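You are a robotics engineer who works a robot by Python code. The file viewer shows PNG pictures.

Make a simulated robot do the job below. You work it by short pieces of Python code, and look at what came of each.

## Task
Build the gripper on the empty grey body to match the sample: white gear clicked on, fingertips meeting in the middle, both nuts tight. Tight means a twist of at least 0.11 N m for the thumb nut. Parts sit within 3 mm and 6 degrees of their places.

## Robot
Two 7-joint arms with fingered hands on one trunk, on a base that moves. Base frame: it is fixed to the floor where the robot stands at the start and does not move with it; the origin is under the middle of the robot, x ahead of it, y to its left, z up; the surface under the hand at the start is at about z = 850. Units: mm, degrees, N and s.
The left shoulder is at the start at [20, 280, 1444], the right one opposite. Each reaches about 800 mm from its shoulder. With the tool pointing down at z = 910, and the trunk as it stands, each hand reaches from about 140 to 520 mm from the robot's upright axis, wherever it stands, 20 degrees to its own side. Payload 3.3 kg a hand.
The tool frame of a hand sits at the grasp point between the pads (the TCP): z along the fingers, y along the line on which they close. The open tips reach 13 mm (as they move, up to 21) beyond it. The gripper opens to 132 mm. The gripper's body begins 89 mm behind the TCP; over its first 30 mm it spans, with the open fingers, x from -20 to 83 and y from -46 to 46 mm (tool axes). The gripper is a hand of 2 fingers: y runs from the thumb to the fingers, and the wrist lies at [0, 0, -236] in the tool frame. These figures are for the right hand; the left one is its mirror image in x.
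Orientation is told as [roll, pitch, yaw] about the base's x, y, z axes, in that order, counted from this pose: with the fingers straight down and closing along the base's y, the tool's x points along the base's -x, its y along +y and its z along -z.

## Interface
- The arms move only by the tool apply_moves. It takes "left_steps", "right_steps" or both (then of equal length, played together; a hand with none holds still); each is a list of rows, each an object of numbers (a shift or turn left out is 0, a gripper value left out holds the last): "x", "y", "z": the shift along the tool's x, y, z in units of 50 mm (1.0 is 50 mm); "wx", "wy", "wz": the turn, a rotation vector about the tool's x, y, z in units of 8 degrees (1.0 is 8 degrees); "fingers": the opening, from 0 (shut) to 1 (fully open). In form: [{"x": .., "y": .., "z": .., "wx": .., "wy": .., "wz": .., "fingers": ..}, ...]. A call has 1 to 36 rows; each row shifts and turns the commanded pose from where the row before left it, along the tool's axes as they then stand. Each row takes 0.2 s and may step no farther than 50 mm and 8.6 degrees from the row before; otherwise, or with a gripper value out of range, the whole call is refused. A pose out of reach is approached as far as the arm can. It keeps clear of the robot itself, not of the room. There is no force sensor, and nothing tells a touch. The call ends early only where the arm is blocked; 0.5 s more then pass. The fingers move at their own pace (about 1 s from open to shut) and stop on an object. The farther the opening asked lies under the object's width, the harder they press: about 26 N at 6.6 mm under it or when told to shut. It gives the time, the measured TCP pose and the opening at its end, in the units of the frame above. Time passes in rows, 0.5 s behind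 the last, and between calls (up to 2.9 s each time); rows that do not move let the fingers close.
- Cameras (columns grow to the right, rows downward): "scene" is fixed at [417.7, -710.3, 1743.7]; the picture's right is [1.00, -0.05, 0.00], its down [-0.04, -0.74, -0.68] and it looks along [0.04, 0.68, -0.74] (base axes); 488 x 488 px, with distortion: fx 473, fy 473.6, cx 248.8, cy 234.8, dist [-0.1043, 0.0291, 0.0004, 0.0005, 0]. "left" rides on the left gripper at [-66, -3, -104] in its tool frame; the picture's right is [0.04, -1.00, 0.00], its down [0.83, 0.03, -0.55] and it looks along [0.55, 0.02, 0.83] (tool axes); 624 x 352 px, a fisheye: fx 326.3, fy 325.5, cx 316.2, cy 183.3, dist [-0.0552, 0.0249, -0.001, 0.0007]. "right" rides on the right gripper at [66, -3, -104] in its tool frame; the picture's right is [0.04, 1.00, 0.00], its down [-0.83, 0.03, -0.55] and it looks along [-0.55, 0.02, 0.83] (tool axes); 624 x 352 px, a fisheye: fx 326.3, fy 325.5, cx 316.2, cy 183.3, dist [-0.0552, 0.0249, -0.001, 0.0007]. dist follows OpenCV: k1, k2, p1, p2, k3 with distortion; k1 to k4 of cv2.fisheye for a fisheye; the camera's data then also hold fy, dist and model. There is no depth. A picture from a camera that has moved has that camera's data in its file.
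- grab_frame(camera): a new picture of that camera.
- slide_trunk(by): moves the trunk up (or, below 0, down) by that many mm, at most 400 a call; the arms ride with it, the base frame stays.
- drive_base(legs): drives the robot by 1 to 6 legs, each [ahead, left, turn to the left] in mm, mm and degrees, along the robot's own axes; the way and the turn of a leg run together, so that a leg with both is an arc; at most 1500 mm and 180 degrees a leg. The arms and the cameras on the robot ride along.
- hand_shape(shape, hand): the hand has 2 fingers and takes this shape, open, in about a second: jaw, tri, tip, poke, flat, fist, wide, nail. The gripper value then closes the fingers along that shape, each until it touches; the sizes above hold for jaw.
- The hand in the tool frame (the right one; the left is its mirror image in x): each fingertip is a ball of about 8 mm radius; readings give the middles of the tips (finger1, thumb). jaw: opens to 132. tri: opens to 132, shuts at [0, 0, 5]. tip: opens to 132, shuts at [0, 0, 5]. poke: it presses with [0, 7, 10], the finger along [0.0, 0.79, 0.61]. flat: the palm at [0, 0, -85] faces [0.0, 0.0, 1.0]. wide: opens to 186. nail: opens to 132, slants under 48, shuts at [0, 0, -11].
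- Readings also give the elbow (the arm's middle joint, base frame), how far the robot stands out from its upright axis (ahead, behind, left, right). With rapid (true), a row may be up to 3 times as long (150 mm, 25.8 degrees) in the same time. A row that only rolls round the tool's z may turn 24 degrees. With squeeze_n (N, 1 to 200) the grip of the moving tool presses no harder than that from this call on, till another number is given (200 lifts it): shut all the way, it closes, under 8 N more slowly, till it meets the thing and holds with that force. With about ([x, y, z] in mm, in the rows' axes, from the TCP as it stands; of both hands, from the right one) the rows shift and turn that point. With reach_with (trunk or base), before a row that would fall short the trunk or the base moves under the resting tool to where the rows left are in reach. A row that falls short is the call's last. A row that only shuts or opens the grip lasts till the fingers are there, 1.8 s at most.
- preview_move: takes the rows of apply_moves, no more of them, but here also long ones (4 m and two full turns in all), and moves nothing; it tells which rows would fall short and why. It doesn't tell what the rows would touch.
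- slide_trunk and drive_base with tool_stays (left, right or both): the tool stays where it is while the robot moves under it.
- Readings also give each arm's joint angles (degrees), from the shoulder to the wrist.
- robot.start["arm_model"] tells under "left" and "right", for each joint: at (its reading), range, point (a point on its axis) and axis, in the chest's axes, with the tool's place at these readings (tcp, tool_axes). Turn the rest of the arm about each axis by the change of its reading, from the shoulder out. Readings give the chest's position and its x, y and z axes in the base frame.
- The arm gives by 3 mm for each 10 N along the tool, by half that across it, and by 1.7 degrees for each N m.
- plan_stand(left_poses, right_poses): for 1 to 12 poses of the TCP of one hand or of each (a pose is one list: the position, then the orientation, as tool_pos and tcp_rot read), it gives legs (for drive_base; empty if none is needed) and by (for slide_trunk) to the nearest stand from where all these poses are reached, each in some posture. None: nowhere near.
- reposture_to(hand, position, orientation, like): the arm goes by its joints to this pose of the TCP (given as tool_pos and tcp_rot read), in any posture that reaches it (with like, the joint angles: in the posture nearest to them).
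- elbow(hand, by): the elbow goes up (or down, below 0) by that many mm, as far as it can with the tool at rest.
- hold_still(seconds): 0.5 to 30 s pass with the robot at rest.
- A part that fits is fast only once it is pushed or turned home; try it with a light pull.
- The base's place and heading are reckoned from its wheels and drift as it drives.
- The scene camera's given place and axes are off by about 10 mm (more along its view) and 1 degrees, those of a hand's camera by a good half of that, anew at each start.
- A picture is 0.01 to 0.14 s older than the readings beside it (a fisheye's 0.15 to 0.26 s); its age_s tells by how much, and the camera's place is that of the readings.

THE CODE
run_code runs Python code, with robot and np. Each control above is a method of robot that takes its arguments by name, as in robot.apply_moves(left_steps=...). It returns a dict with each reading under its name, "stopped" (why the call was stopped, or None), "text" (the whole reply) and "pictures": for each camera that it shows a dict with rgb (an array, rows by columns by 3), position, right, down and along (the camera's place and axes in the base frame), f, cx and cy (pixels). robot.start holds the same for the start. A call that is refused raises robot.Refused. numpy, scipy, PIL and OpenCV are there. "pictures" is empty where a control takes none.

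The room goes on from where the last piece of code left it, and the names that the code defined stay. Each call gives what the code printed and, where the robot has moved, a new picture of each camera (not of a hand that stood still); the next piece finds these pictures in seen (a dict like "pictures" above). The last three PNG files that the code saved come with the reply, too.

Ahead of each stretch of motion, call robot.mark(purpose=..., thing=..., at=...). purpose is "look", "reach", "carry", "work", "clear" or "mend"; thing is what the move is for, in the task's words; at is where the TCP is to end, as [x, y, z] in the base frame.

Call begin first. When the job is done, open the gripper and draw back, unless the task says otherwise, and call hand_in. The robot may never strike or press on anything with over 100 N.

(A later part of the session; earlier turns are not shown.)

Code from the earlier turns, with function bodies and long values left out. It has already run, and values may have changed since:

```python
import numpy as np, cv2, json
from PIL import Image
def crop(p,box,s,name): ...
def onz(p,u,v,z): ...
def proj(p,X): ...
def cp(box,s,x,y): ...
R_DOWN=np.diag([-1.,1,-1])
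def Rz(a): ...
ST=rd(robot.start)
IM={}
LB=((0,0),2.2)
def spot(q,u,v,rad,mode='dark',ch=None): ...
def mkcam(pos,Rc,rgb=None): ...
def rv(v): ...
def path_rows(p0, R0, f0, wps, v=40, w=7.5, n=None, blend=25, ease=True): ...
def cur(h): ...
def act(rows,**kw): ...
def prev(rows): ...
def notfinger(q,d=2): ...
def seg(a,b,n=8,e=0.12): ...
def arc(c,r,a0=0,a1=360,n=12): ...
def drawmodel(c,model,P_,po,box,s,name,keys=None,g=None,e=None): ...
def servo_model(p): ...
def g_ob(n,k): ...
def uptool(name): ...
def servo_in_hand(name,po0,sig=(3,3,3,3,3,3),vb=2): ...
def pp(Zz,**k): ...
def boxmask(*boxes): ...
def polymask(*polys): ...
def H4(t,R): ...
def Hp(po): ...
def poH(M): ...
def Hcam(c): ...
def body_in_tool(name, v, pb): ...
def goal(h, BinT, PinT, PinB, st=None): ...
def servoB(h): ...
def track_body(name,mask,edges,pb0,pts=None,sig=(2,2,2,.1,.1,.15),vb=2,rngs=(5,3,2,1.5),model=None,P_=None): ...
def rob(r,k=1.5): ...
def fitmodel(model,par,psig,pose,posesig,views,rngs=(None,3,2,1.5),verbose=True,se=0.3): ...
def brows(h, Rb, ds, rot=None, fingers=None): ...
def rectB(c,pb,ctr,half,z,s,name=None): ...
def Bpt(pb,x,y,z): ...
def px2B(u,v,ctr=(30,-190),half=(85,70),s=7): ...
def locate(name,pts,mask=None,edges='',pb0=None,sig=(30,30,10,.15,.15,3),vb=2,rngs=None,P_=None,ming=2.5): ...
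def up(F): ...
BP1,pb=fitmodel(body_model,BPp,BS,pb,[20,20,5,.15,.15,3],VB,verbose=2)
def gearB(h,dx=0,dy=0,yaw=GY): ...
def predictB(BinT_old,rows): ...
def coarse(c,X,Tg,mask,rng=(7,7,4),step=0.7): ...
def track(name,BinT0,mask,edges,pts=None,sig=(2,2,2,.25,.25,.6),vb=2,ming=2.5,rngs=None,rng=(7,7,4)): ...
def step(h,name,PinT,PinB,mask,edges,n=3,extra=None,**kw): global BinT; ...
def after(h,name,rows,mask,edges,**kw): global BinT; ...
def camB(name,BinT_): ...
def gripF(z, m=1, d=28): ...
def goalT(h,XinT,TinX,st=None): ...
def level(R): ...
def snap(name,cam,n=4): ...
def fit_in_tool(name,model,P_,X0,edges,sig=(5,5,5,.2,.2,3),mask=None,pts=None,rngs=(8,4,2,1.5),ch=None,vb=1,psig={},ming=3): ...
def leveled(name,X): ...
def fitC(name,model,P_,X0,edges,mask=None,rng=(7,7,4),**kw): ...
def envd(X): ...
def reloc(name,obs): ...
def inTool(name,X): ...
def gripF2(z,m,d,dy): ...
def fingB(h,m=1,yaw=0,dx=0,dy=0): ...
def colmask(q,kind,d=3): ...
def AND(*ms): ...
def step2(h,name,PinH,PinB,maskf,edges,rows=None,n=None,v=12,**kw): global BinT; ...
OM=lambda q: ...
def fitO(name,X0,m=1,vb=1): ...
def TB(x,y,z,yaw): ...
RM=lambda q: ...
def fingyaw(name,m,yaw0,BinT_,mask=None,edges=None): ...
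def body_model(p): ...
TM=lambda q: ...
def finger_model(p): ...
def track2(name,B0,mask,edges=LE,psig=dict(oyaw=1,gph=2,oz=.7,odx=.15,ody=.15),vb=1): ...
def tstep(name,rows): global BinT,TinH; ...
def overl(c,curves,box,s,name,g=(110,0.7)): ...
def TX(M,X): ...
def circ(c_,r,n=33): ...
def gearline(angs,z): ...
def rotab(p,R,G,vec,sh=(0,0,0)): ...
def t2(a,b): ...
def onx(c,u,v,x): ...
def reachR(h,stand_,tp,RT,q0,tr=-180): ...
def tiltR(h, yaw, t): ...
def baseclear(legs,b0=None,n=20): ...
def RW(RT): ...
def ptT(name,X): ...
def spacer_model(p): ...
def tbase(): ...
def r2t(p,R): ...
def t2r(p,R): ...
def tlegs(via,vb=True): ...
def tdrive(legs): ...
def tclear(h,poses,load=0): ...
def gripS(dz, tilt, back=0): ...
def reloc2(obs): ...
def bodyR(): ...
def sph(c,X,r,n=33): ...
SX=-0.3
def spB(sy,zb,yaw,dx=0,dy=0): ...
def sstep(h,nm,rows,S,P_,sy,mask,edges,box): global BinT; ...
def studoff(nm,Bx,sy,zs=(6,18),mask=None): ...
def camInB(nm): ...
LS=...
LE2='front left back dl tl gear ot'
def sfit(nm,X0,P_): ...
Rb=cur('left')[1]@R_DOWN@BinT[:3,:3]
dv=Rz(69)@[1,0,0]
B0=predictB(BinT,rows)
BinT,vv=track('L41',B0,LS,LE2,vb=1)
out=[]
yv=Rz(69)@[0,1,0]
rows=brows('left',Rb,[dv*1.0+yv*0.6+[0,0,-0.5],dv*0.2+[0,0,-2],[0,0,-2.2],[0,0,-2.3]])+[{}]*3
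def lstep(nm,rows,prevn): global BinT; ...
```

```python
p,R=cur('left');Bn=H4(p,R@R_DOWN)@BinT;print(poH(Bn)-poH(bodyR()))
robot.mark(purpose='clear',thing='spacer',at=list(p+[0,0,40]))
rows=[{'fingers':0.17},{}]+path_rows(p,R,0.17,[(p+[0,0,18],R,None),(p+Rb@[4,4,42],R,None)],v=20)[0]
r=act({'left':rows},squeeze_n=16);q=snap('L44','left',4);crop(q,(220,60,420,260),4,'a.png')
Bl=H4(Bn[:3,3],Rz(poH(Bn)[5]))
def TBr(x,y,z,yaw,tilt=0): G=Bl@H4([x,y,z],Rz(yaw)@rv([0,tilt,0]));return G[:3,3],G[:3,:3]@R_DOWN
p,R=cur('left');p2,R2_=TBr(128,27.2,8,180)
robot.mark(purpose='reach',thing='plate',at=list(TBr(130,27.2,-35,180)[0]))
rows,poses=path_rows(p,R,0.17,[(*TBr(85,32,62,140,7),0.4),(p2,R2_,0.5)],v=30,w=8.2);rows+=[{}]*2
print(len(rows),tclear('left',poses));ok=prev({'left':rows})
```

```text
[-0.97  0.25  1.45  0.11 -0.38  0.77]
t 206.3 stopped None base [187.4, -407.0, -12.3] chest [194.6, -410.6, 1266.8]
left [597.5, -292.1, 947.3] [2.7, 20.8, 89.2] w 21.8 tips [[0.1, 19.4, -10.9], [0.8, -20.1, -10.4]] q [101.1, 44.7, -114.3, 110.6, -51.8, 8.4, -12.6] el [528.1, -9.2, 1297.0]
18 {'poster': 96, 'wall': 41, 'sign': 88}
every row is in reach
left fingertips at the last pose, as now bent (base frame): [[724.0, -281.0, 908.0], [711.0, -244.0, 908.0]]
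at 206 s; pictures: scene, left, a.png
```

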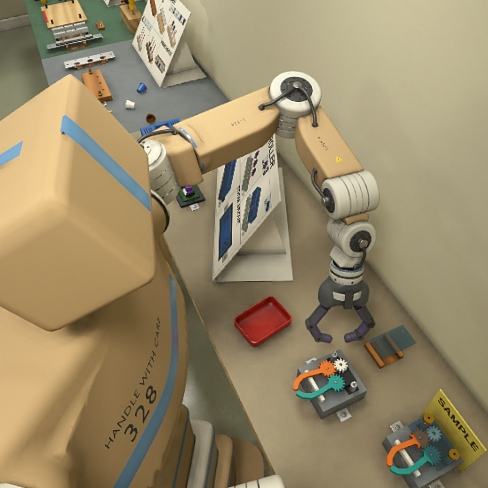

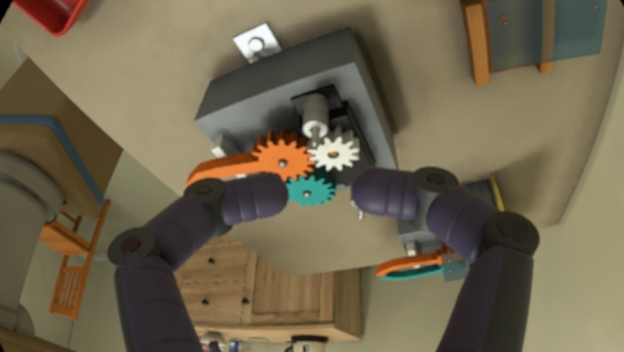

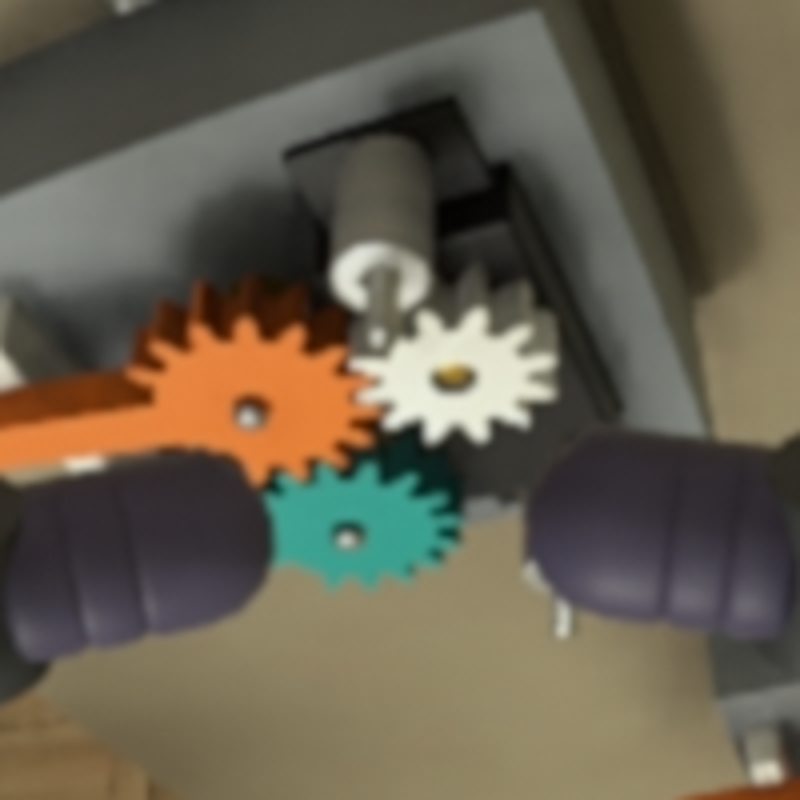

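```python
B0=np.linalg.inv(H4(p2,R2_@R_DOWN))@Bl
r=act({'left':rows});q=snap('L45','left',8);crop(q,(0,0,624,352),2.2,'a.png')
```

```text
t 210.0 stopped None base [187.4, -406.9, -12.3] chest [194.0, -411.7, 1262.8]
left [717.2, -264.6, 897.9] [0.3, -0.2, -160.7] w 64.5 tips [[0.3, 41.5, 0.9], [-0.1, -41.7, 0.1]] q [92.2, 18.3, -112.0, 59.9, -71.6, 11.9, 75.0] el [560.7, -137.3, 1260.3]
at 210 s; pictures: scene, left, a.png
```

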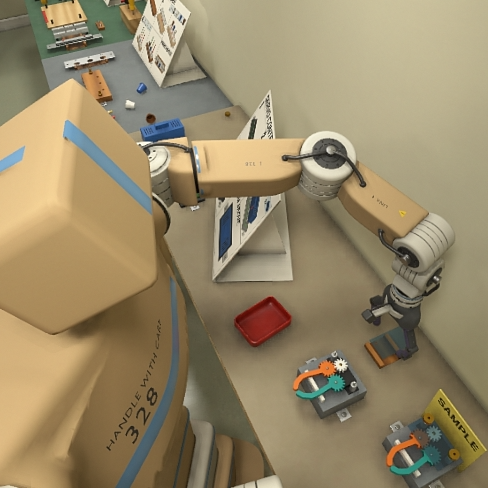

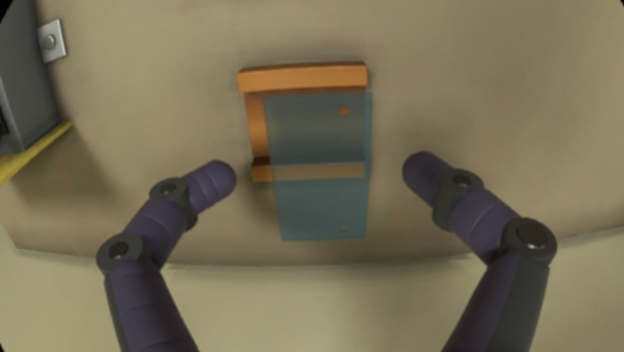

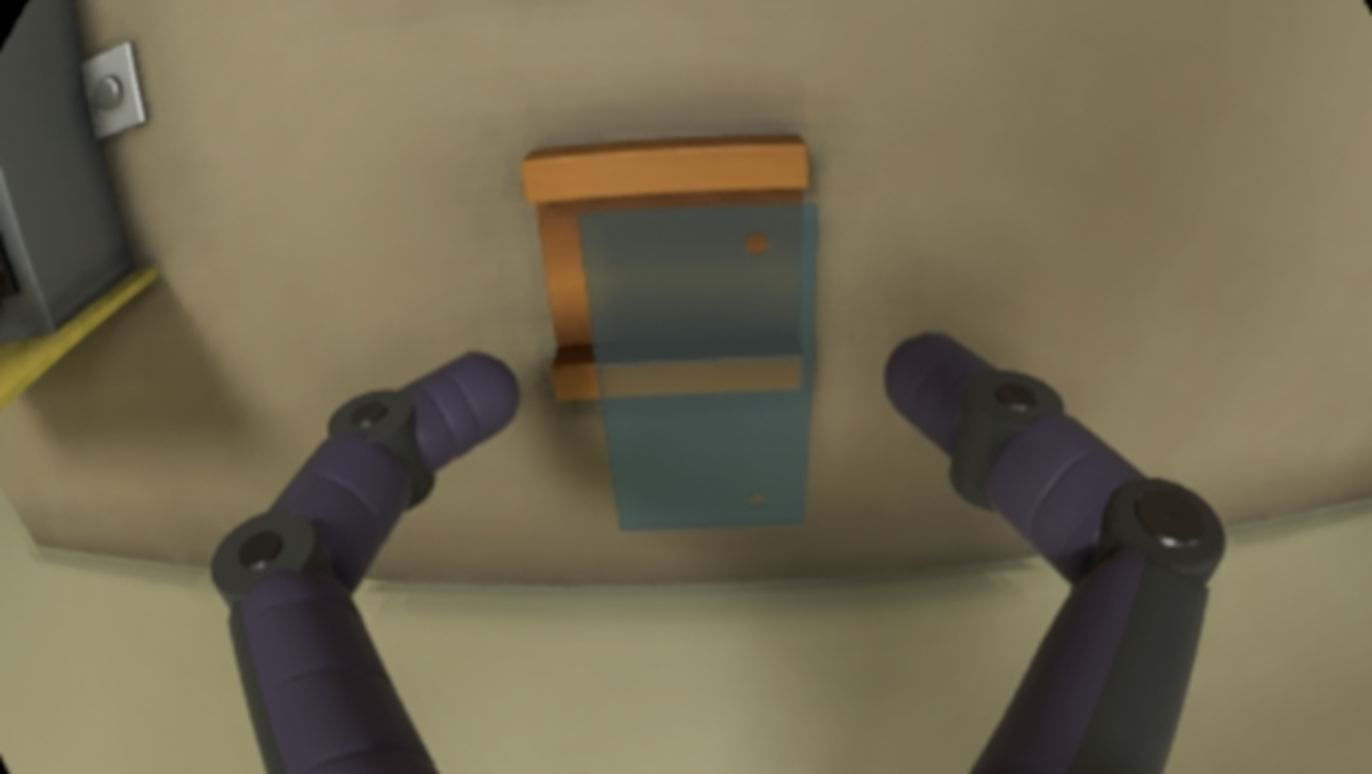

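```python
def plate_model(p):
    # origin: middle of the top face; x along the length toward hole A (the camera's side), y toward the holes' edge is negative
    a,b=p['a'],p['b'];C={'c1':(a,b,0),'c2':(a,-b,0),'c3':(-a,-b,0),'c4':(-a,b,0)};C={k:np.array(v,float) for k,v in C.items()}
    C['hA']=np.array([p['hx'],p['hy'],0]);C['hB']=np.array([-p['hx'],p['hy'],0]);t=np.array([0,0,-p['t']])
    cu={'eA':seg(C['c1']+t,C['c2']+t,10),'eB':seg(C['c3'],C['c4'],10),'eF':seg(C['c1'],C['c4'],16,.05),'eH':seg(C['c2'],C['c3'],16,.05)}
    C['mA']=C['hA']+t/2;C['mB']=C['hB']+t/2;C['c1b']=C['c1']+t;C['c2b']=C['c2']+t
    cu['rA']=arc(C['hA'],p['rh']);cu['rB']=arc(C['hB'],p['rh'])
    return C,cu
PP=dict(a=44,b=25,t=3,hx=35.45,hy=-15,rh=2.4)
P0=B0@H4([146.5,27.2,-23.5],Rz(180));print(poH(P0))
q=IM['L45'];crop(q,(230,55,390,255),5.5,'b.png')
ptsP={'c1b':cp(*LB,579,214),'c2b':cp(*LB,818,203),'c3':cp(*LB,804,523),'c4':cp(*LB,619,530),'mA':spot(q,*cp(*LB,756,243),6,'bright',(1,0,-1)),'mB':spot(q,*cp(*LB,757,500),4,'bright',(1,0,-1))}
PinT,v=fit_in_tool('L45',plate_model,PP,leveled('L45',P0),['eA','eB','eF','eH'],sig=(5,5,5,.2,.2,3),pts=ptsP,rngs=(3,2,1.5),ch=(-1,0,1),psig=dict(a=.7,b=.5,hy=2),vb=2,ming=1.5)
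drawmodel(v['cf'],plate_model,v['P'],v['po'],(230,55,390,255),5.5,'a.png',keys=['eA','eB','eF','eH','rA','rB']);
c=uptool('L45');Mi=np.linalg.inv(PinT)
def onplane(c,X,u,v_,z):
    Mi=np.linalg.inv(X);Rc=np.stack([c['right'],c['down'],c['along']],1);return onz(mkcam(TX(Mi,c['position']),Mi[:3,:3]@Rc,c['rgb']),u,v_,z)
print([np.round(onplane(c,PinT,*cp(*LB,*uv),-3),1) for uv in [(553,366),(555,399),(801,356),(800,388),(527,202),(808,188)]])
```

```text
[-18.5   0.  -31.5   0.    0.   -0. ]
{'a': (43.83, 0.24), 'b': (24.92, 0.15), 'hy': (-12.15, 0.2)}
L45 [ 0.  0.  0. -0.  0. -0.] {'.c1b': [0.2, -0.5], '.c2b': [-0.9, 0.0], '.c3': [-0.1, 0.2], '.c4': [0.4, 0.1], '.mA': [0.1, -0.1], '.mB': [-0.1, -0.2], 'eA': (10, -0.08), 'eB': (10, -0.05), 'eF': (16, -0.03), 'eH': (16, 0.01)}
pose [-21.92  -0.95 -33.87  -0.27   0.17  -0.02] sd [0.49 0.04 0.8  0.18 0.18 0.08] cost 7.6
[array([ 6.7, 35.7, -3. ]), array([-2.6, 36.6, -3. ]), array([  6.6, -22.4,  -3. ]), array([ -2.2, -22.5,  -3. ]), array([47.3, 36. , -3. ]), array([ 47.2, -23.1,  -3. ])]
at 210 s; pictures: b.png, a.png
```

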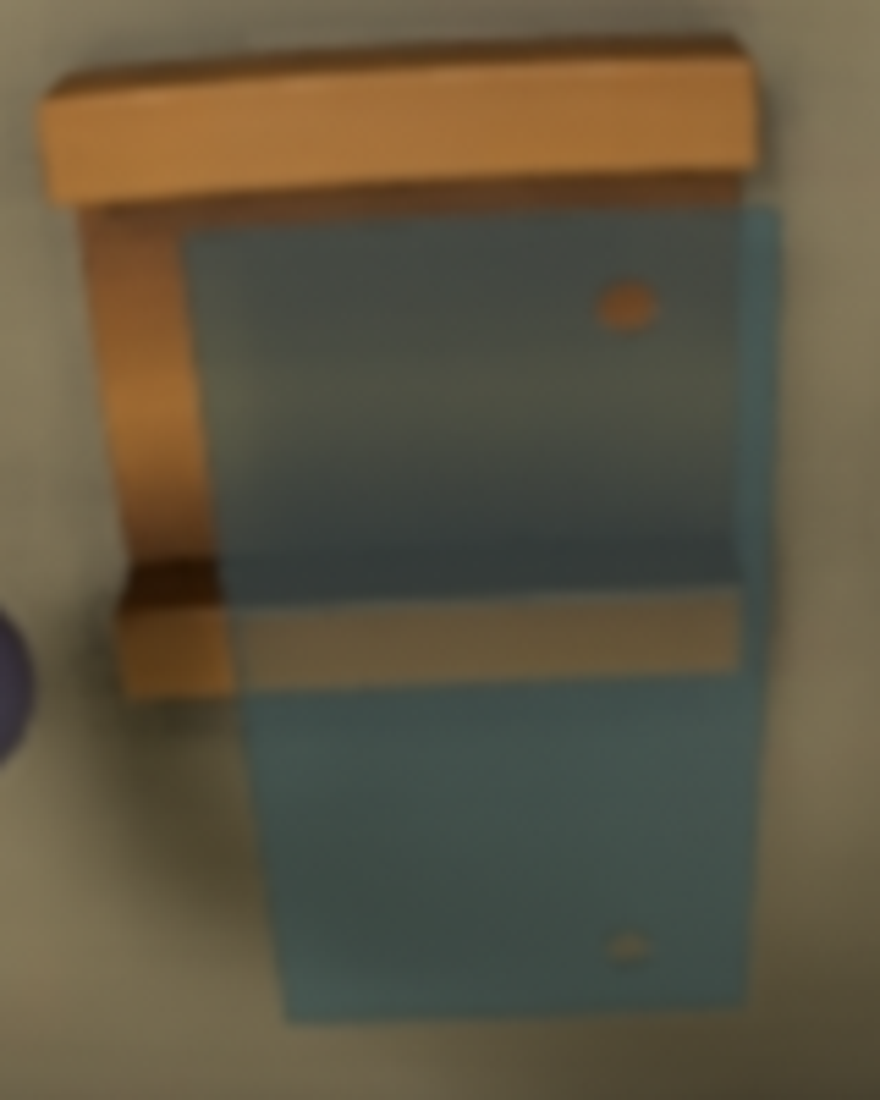

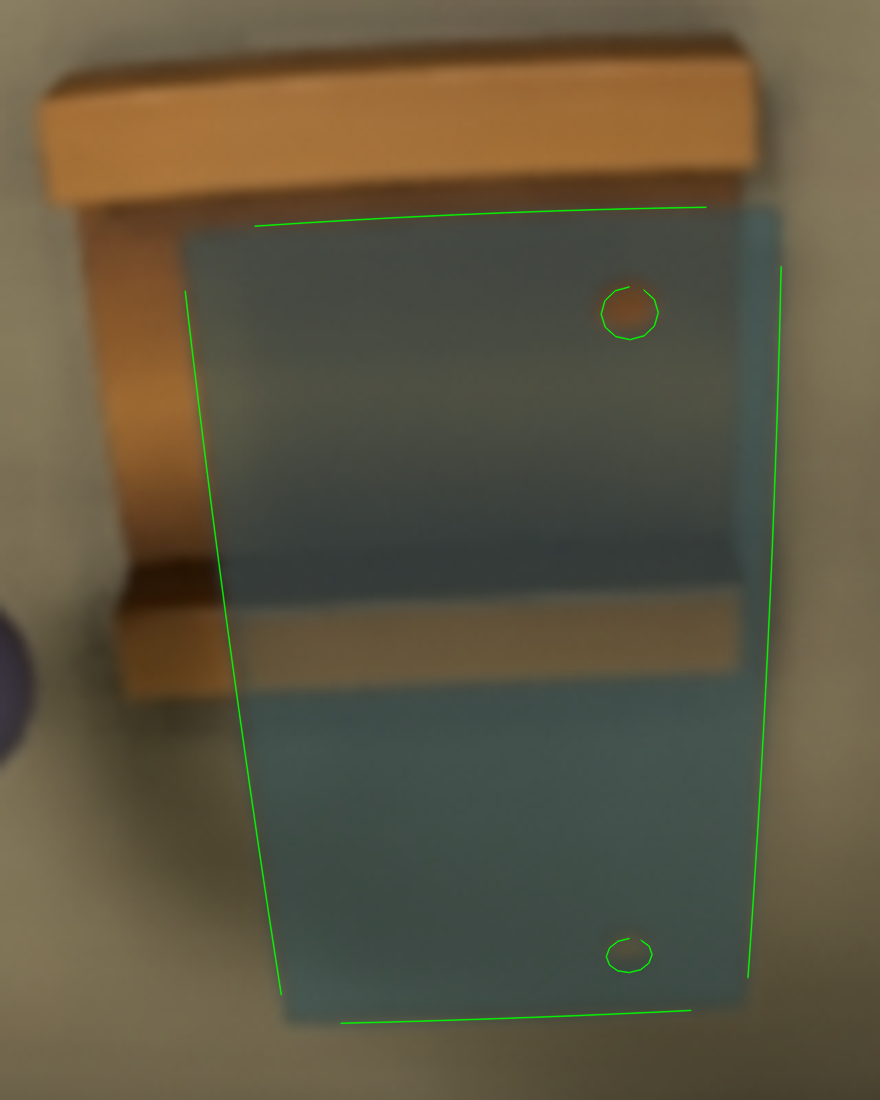

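```python
PP.update(a=43.83,b=24.9,hy=-12.15)
def pfit(nm,X0,sig=(4,4,3,.2,.2,2),mask=None,vb=1,rng=(4,4,2.6),edges=['eA','eB','eF','eH'],holes=True):
    q=IM[nm];c=uptool(nm);cu=plate_model(PP)[1];R=X0[:3,:3]
    X,v=fitC(nm,plate_model,PP,X0,edges,mask=mask or notfinger(q),sig=sig,ch=(-1,0,1),ming=1.2,rng=rng,vb=0)
    if holes:
        C=plate_model(PP)[0];pts={k:spot(q,*proj(c,TX(X,C[k]))[0],r_,'bright',(1,0,-1)) for k,r_ in(('mA',8),('mB',4.5))}
        X,v=fit_in_tool(nm,plate_model,PP,X,edges,sig=sig,pts=pts,mask=mask or notfinger(q),rngs=(2,1.5),ch=(-1,0,1),vb=vb+1,ming=1.2)
    return X,v
p,R=cur('left');p2,R2_=goalT('left',PinT,H4([17.8,0,4],np.eye(3)))
rows=path_rows(p,R,0.5,[(p2,R2_,56/132)],v=12)[0]+[{}]*3
P0=predictB(PinT,rows)
r=act({'left':rows});q=snap('L46','left',8)
PinT,v=pfit('L46',leveled('L46',P0));print(poH(P0),'TCP in plate',poH(np.linalg.inv(PinT)))
drawmodel(v['cf'],plate_model,PP,v['po'],(200,55,440,290),4.5,'a.png',keys=['eA','eB','eF','eH','rA','rB']);
```

```text
t 212.6 stopped None base [187.4, -407.0, -12.3] chest [194.1, -411.8, 1262.8]
left [720.5, -262.1, 866.8] [-0.3, 0.0, -160.7] w 55.1 tips [[0.1, 35.8, -5.7], [0.2, -36.4, -6.1]] q [88.4, 16.2, -113.7, 54.3, -68.7, 11.8, 72.6] el [561.8, -149.0, 1240.7]
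L46 [ 0.  0. -0. -0. -0.  0.] {'.mA': [-0.1, -0.1], '.mB': [0.2, -0.3], 'eA': (10, -0.05), 'eB': (10, -0.05), 'eF': (16, -0.1), 'eH': (16, 0.02)}
pose [-17.27  -0.2   -2.72   0.35   0.02   0.1 ] sd [0.09 0.04 0.14 0.18 0.12 0.08] cost 5.2
[-17.8   0.   -4.   -0.    0.   -0. ] TCP in plate [17.27  0.18  2.72 -0.35 -0.02 -0.1 ]
at 213 s; pictures: scene, left, a.png
```

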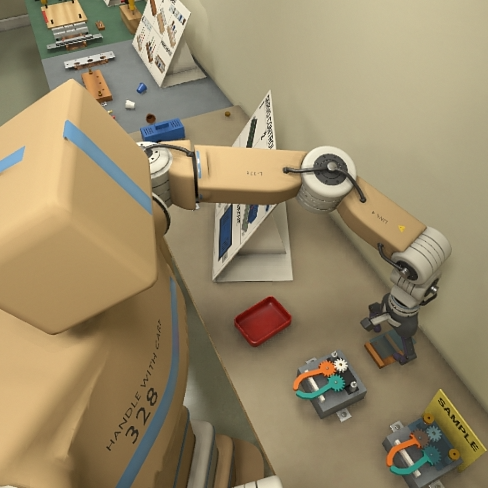

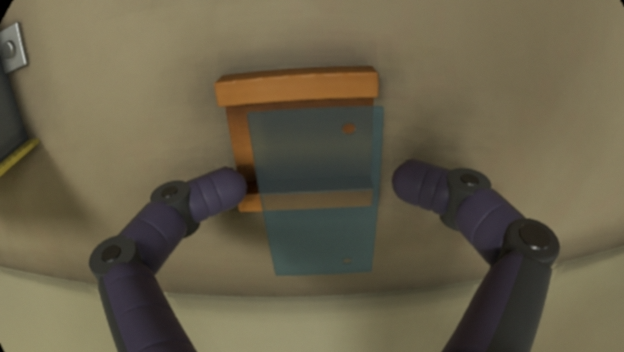

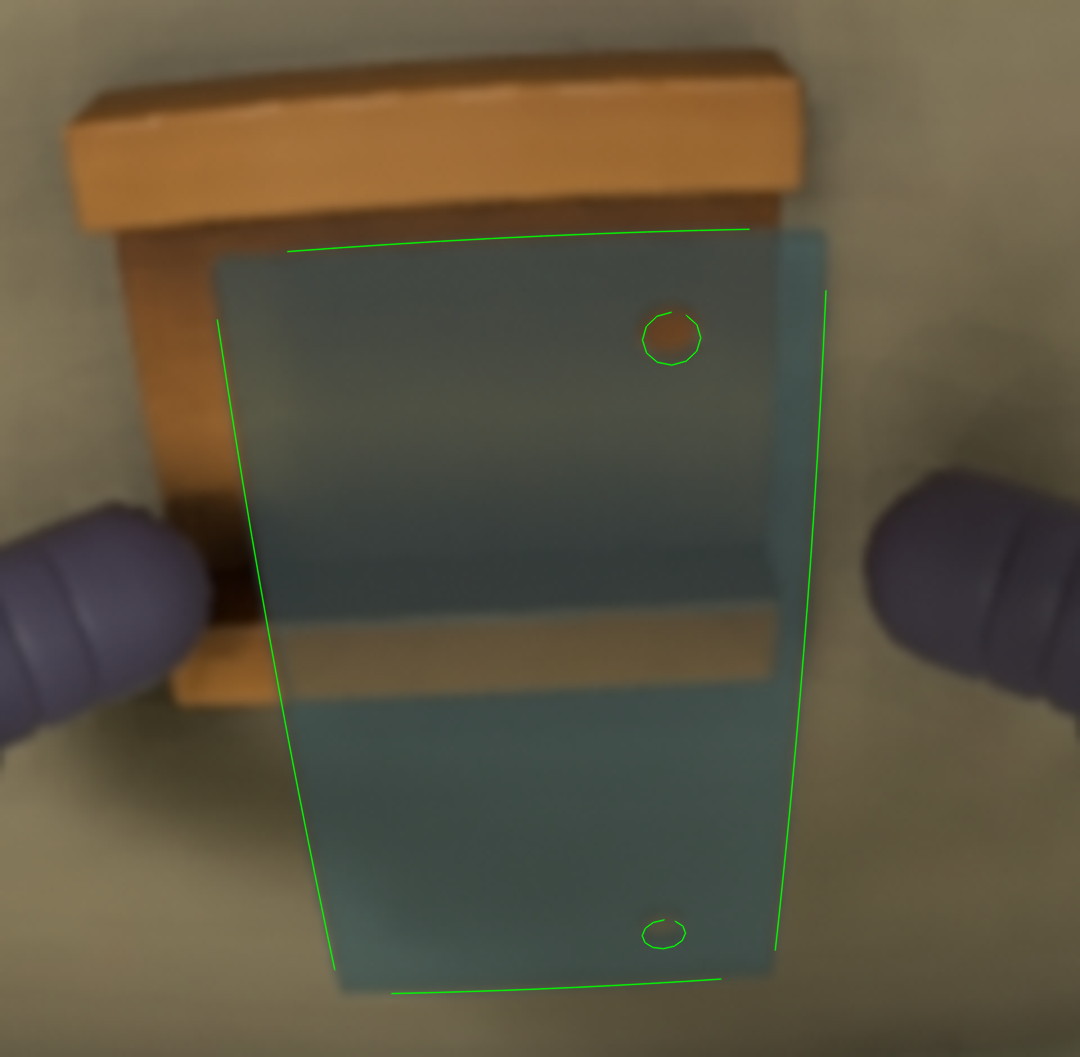

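```python
Rp=cur('left')[1]@R_DOWN@PinT[:3,:3]
rows=brows('left',Rp,[(0.3,-0.1,-4),(0,0,-4.5),(0,0,-3),(0,0,-1.9)]);rows[-1]['fingers']=52.6/132;rows+=[{}]*3
P0=predictB(PinT,rows)
r=act({'left':rows});q=snap('L47','left',8)
PinT,v=pfit('L47',leveled('L47',P0),sig=(4,4,3,1,1,2));print(poH(P0),'TCP in plate',poH(np.linalg.inv(PinT)))
drawmodel(v['cf'],plate_model,PP,v['po'],(200,55,440,300),4.5,'a.png',keys=['eA','eB','eF','eH','rA','rB']);
```

```text
t 214.3 stopped None base [187.4, -406.9, -12.3] chest [194.1, -411.8, 1262.8]
left [719.6, -261.1, 853.4] [-0.3, -0.1, -160.8] w 51.0 tips [[-0.8, 33.9, -8.0], [-0.3, -34.3, -7.8]] q [86.6, 15.7, -114.2, 52.8, -67.3, 11.5, 72.0] el [560.1, -151.3, 1229.5]
L47 [ 0. -0. -0. -0. -0. -0.] {'.mA': [0.2, 0.0], '.mB': [0.1, -0.2], 'eA': (0, None), 'eB': (0, None), 'eF': (1, -0.06), 'eH': (2, -0.49)}
pose [-18.2    6.86  12.32   0.65   0.11   4.35] sd [0.51 0.12 0.55 0.93 0.54 0.2 ] cost 7.8
[-17.57  -0.18  10.68   0.35   0.02   0.1 ] TCP in plate [ 17.65  -8.36 -12.2   -0.64  -0.15  -4.35]
at 214 s; pictures: scene, left, a.png
```

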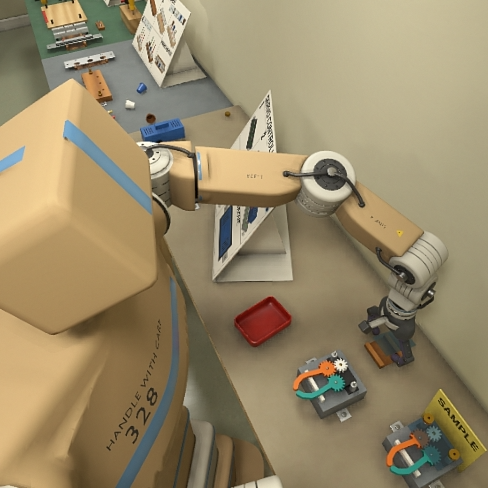

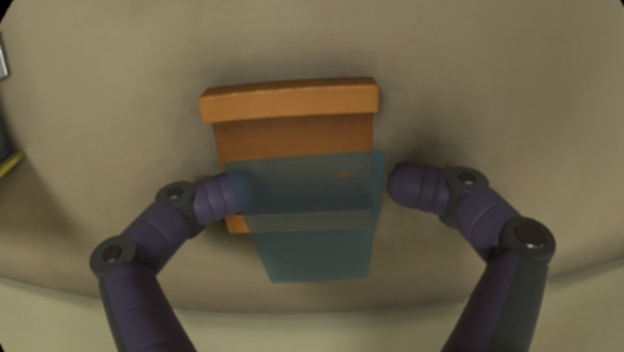

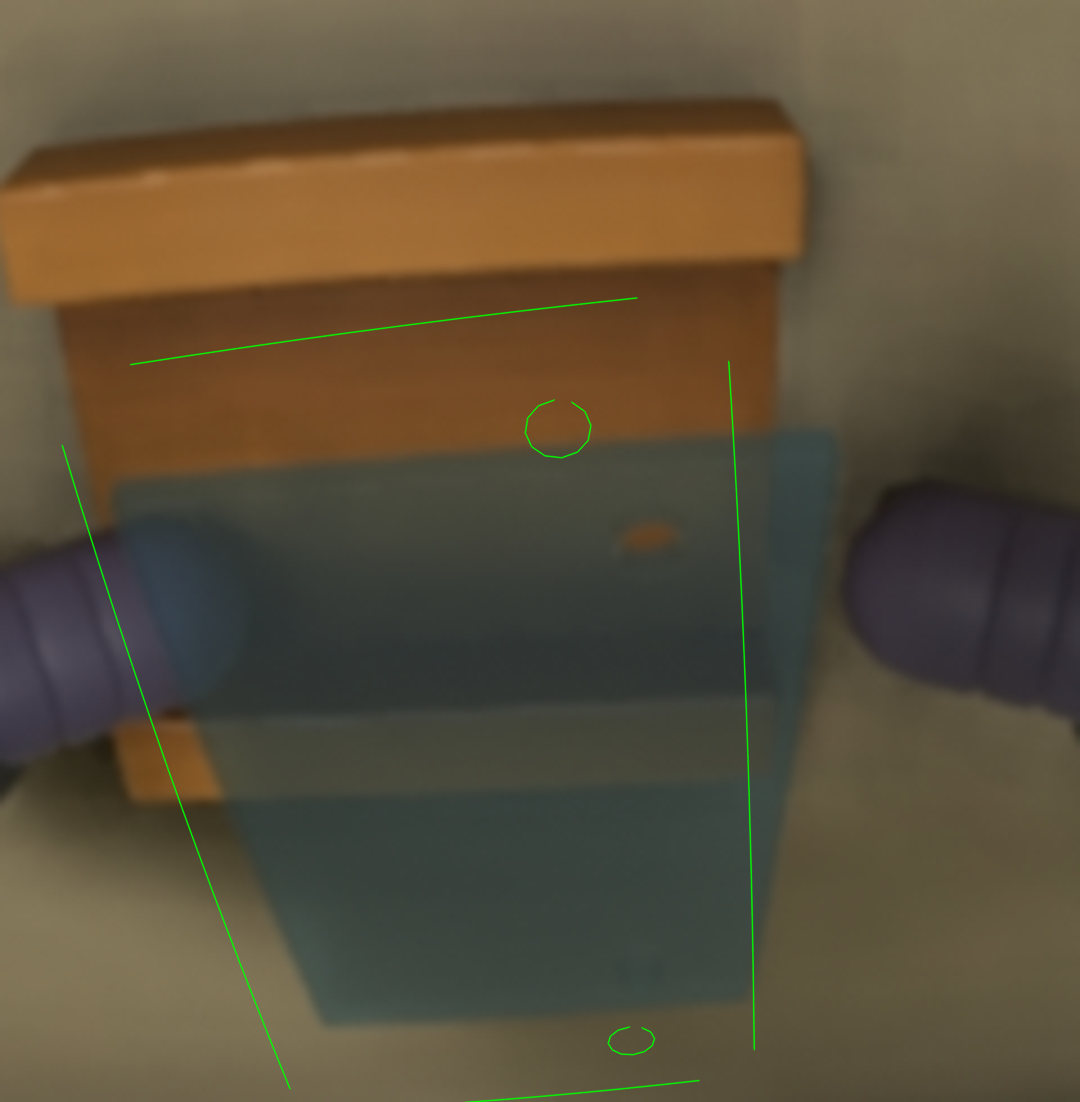

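```python
q=snap('L47b','left',16);A=((200,55),4.5)
ptsP={'c1b':cp(*A,110,484),'c2b':cp(*A,838,428),'c3':cp(*A,750,1000),'c4':cp(*A,322,1025),'mA':cp(*A,648,538),'mB':cp(*A,640,968)}
X0=P0@H4([0,0,0],rv([0,-15,0]))
PinT,v=fit_in_tool('L47b',plate_model,PP,X0,['eA','eB','eF','eH'],sig=(8,8,8,3,10,5),pts=ptsP,rngs=(3,2,1.5),ch=(-1,0,1),vb=2,ming=1.2,mask=notfinger(q))
drawmodel(v['cf'],plate_model,PP,v['po'],(180,55,440,300),4.5,'a.png',keys=['eA','eB','eF','eH','rA','rB']);
# the rack in the same picture
def rack_model(p):
    cu={'r2a':seg((56.5,36,-3),(56.5,-22.7,-3),10),'r2b':seg((47.2,36,-3),(47.2,-22.7,-3),10),'r2l':seg((47.2,36.2,-3),(56.5,36.2,-3),3,.2),'r2r':seg((47.2,-22.9,-3),(56.5,-22.9,-3),3,.2),'r1a':seg((6.7,36,-3),(6.7,-22.7,-3),10),'r1b':seg((-2.4,36,-3),(-2.4,-22.7,-3),10),'r1l':seg((-2.4,36.2,-3),(6.7,36.2,-3),3,.2)}
    return {'o':np.zeros(3)},cu
RK=['r2a','r2b','r2l','r2r','r1a','r1b','r1l']
P46=Hp(np.array([-17.27,-0.2,-2.72,0.35,0.02,0.1]))
K46,_=fitC('L46',rack_model,{},P46,RK,sig=(4,4,3,.2,.2,2),mask=notfinger(IM['L46']),ming=1.2,rng=(2,2,1.3))
K47,vk=fitC('L47b',rack_model,{},leveled('L47b',P0),RK,sig=(4,4,3,.2,.2,2),mask=notfinger(q),ming=1.2,rng=(3,3,2.6))
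O47=K47@np.linalg.inv(K46)@P46;print('old plate place in tool',poH(O47),'\nplate in old place frame',poH(np.linalg.inv(O47)@PinT))
for nm,b in (('thumb',(0,34,8)),('finger',(0,-34,8))): print(nm,'in plate',TX(np.linalg.inv(PinT),b),'in old place',TX(np.linalg.inv(O47),b))
print('corners',TX(np.linalg.inv(O47)@PinT,[[43.8,0,-3],[-43.8,0,-3]]))
```

```text
L47b [ 0. -0.  0. -0. -0.  0.] {'.c1b': [1.0, -0.9], '.c2b': [-1.5, -0.0], '.c3': [-0.1, -0.1], '.c4': [0.1, 0.2], '.mA': [0.2, -0.0], '.mB': [0.1, -0.2], 'eA': (10, -0.05), 'eB': (10, -0.05), 'eF': (12, -0.11), 'eH': (16, 0.1)}
pose [-22.51   2.87  10.42   1.13 -15.7    0.89] sd [0.13 0.05 0.15 0.21 0.09 0.09] cost 8.9
pose [-17.01  -0.35  -2.28   0.37   0.08   0.23] sd [0.08 0.13 0.15 0.18 0.15 0.14] cost 12.5
pose [-17.97   2.02  10.9    0.35   0.29   0.07] sd [0.08 0.1  0.14 0.18 0.14 0.12] cost 19.9
old plate place in tool [-18.24   2.17  10.47   0.33   0.23  -0.06] 
plate in old place frame [ -4.28   0.7   -0.06   0.78 -15.93   1.05]
thumb in plate [21.48 30.6  -9.16] in old place [18.21 31.83 -2.58]
finger in plate [ 20.46 -37.37  -7.54] in old place [ 18.28 -36.16  -2.18]
corners [[ 38.66   1.52   9.07]
 [-45.57  -0.02 -14.96]]
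at 214 s; pictures: a.png
```

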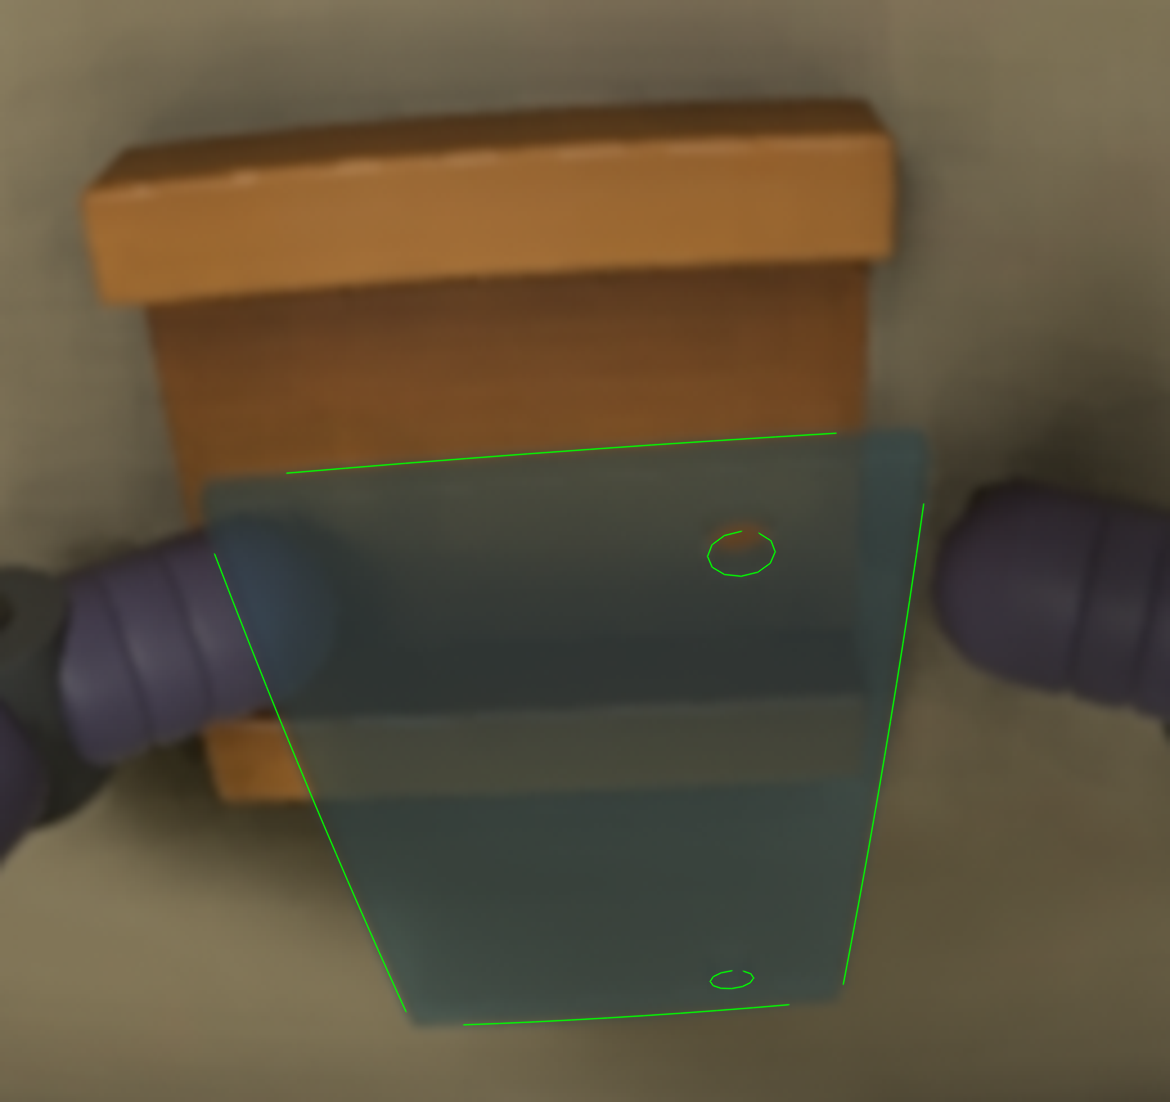

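```python
robot.mark(purpose='mend',thing='plate',at=list(cur('left')[0]+[0,0,4]))
Rt=cur('left')[1]@R_DOWN
d=TX(PinT,[20.3,0,-1.5])-[0,0,10.6];print(d)
rows=brows('left',Rt,[(0,d[1]*0.7,0.3),(d[0]*.5,d[1]*.3,d[2]*.5),(d[0]*.5,0,d[2]*.5-0.3,0,0,0.8)])+[{}]*3
P0=predictB(PinT,rows)
r=act({'left':rows});q=snap('L48','left',10)
def pfit(nm,X0,sig=(4,4,3,1,2,2),mask=None,vb=1,rng=(4,4,2.6),edges=['eA','eB','eF','eH'],holes=True,**kw):
    q=IM[nm];c=uptool(nm)
    X,v=fitC(nm,plate_model,PP,X0,edges,mask=mask or notfinger(q),sig=sig,ch=(-1,0,1),ming=1.2,rng=rng,vb=vb+1,**kw)
    return X,v
PinT,v=pfit('L48',P0);print(poH(P0))
for nm,b in (('thumb',(0,34,10.6)),('finger',(0,-34,10.6))): print(nm,'in plate',TX(np.linalg.inv(PinT),b))
drawmodel(v['cf'],plate_model,PP,v['po'],(180,55,440,300),4.5,'a.png',keys=['eA','eB','eF','eH','rA','rB']);
```

```text
[-2.57  3.21  3.88]
t 215.6 stopped None base [187.4, -406.9, -12.3] chest [194.1, -411.9, 1262.8]
left [725.2, -263.1, 858.5] [-0.3, -0.1, -159.8] w 51.4 tips [[-0.8, 33.9, -8.0], [-0.3, -34.3, -7.8]] q [86.9, 14.4, -114.4, 50.3, -67.9, 12.7, 71.9] el [558.7, -159.2, 1232.9]
L48 [ 0. -0.  0.  0.  0.  0.] {'eA': (10, 0.0), 'eB': (10, -0.01), 'eF': (15, -0.08), 'eH': (16, -0.01)}
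pose [-19.6   -0.26   5.76   0.25 -15.54  -0.11] sd [0.11 0.05 0.14 0.27 0.1  0.09] cost 5.8
[-19.95  -0.06   6.55   1.13 -15.7    0.09]
thumb in plate [20.11 34.29 -0.72]
finger in plate [ 20.24 -33.7   -0.46]
at 216 s; pictures: scene, left, a.png
```

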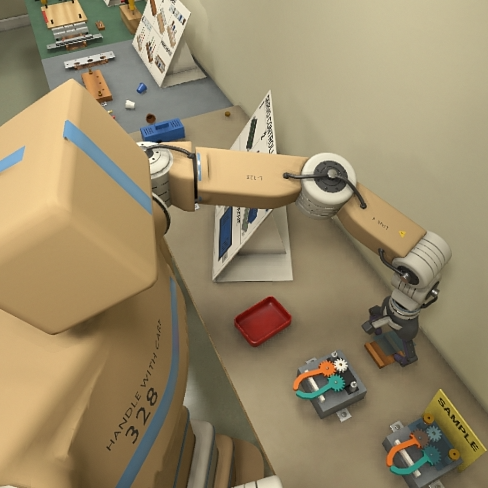

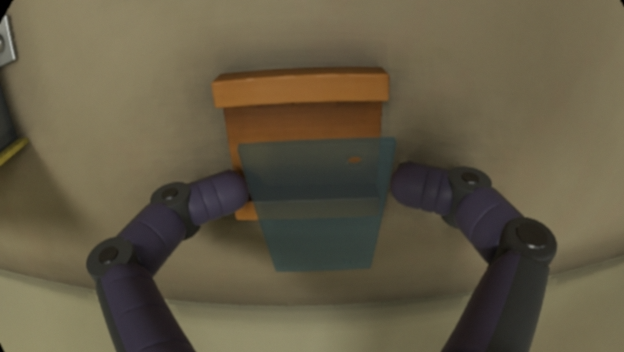

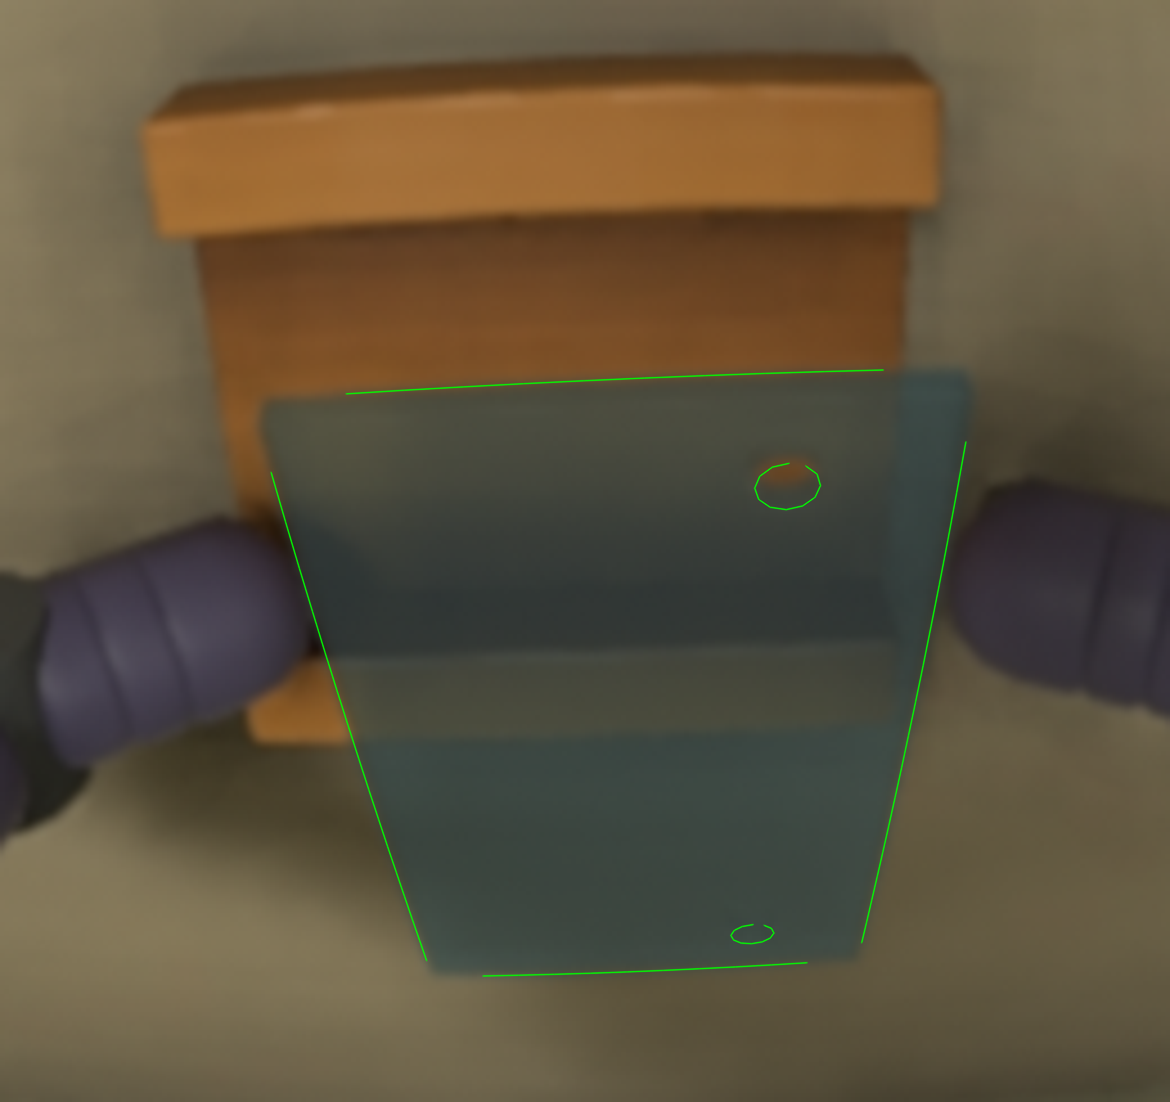

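```python
robot.mark(purpose='reach',thing='plate',at=list(cur('left')[0]))
r=act({'left':[{'fingers':0.0},{},{}]},squeeze_n=14);q=snap('L49','left',10)
PinT,v=pfit('L49',PinT,sig=(4,4,3,3,4,3))
tp=ST['left_fingertips']
for b in tp: print('in plate',TX(np.linalg.inv(PinT),[-b[0],b[1],-b[2]]))
drawmodel(v['cf'],plate_model,PP,v['po'],(180,55,440,300),4.5,'a.png',keys=['eA','eB','eF','eH','rA','rB']);
```

```text
t 217.1 stopped None base [187.4, -406.9, -12.3] chest [194.1, -411.8, 1262.8]
left [725.1, -263.1, 858.4] [-0.3, -0.1, -159.8] w 16.8 tips [[-0.1, 15.2, -10.3], [1.1, -19.9, -11.0]] q [86.9, 14.4, -114.4, 50.3, -67.9, 12.7, 71.9] el [558.7, -159.2, 1232.9]
L49 [ 0. -0. -0. -0. -0.  0.] {'eA': (0, None), 'eB': (0, None), 'eF': (3, 0.05), 'eH': (5, 0.0)}
pose [-16.78   4.3    6.07   0.52  -9.78  -0.68] sd [3.92 0.52 1.53 2.98 2.33 0.61] cost 9.8
in plate [17.23 11.11  1.22]
in plate [ 16.57 -24.     2.36]
at 217 s; pictures: scene, left, a.png
```

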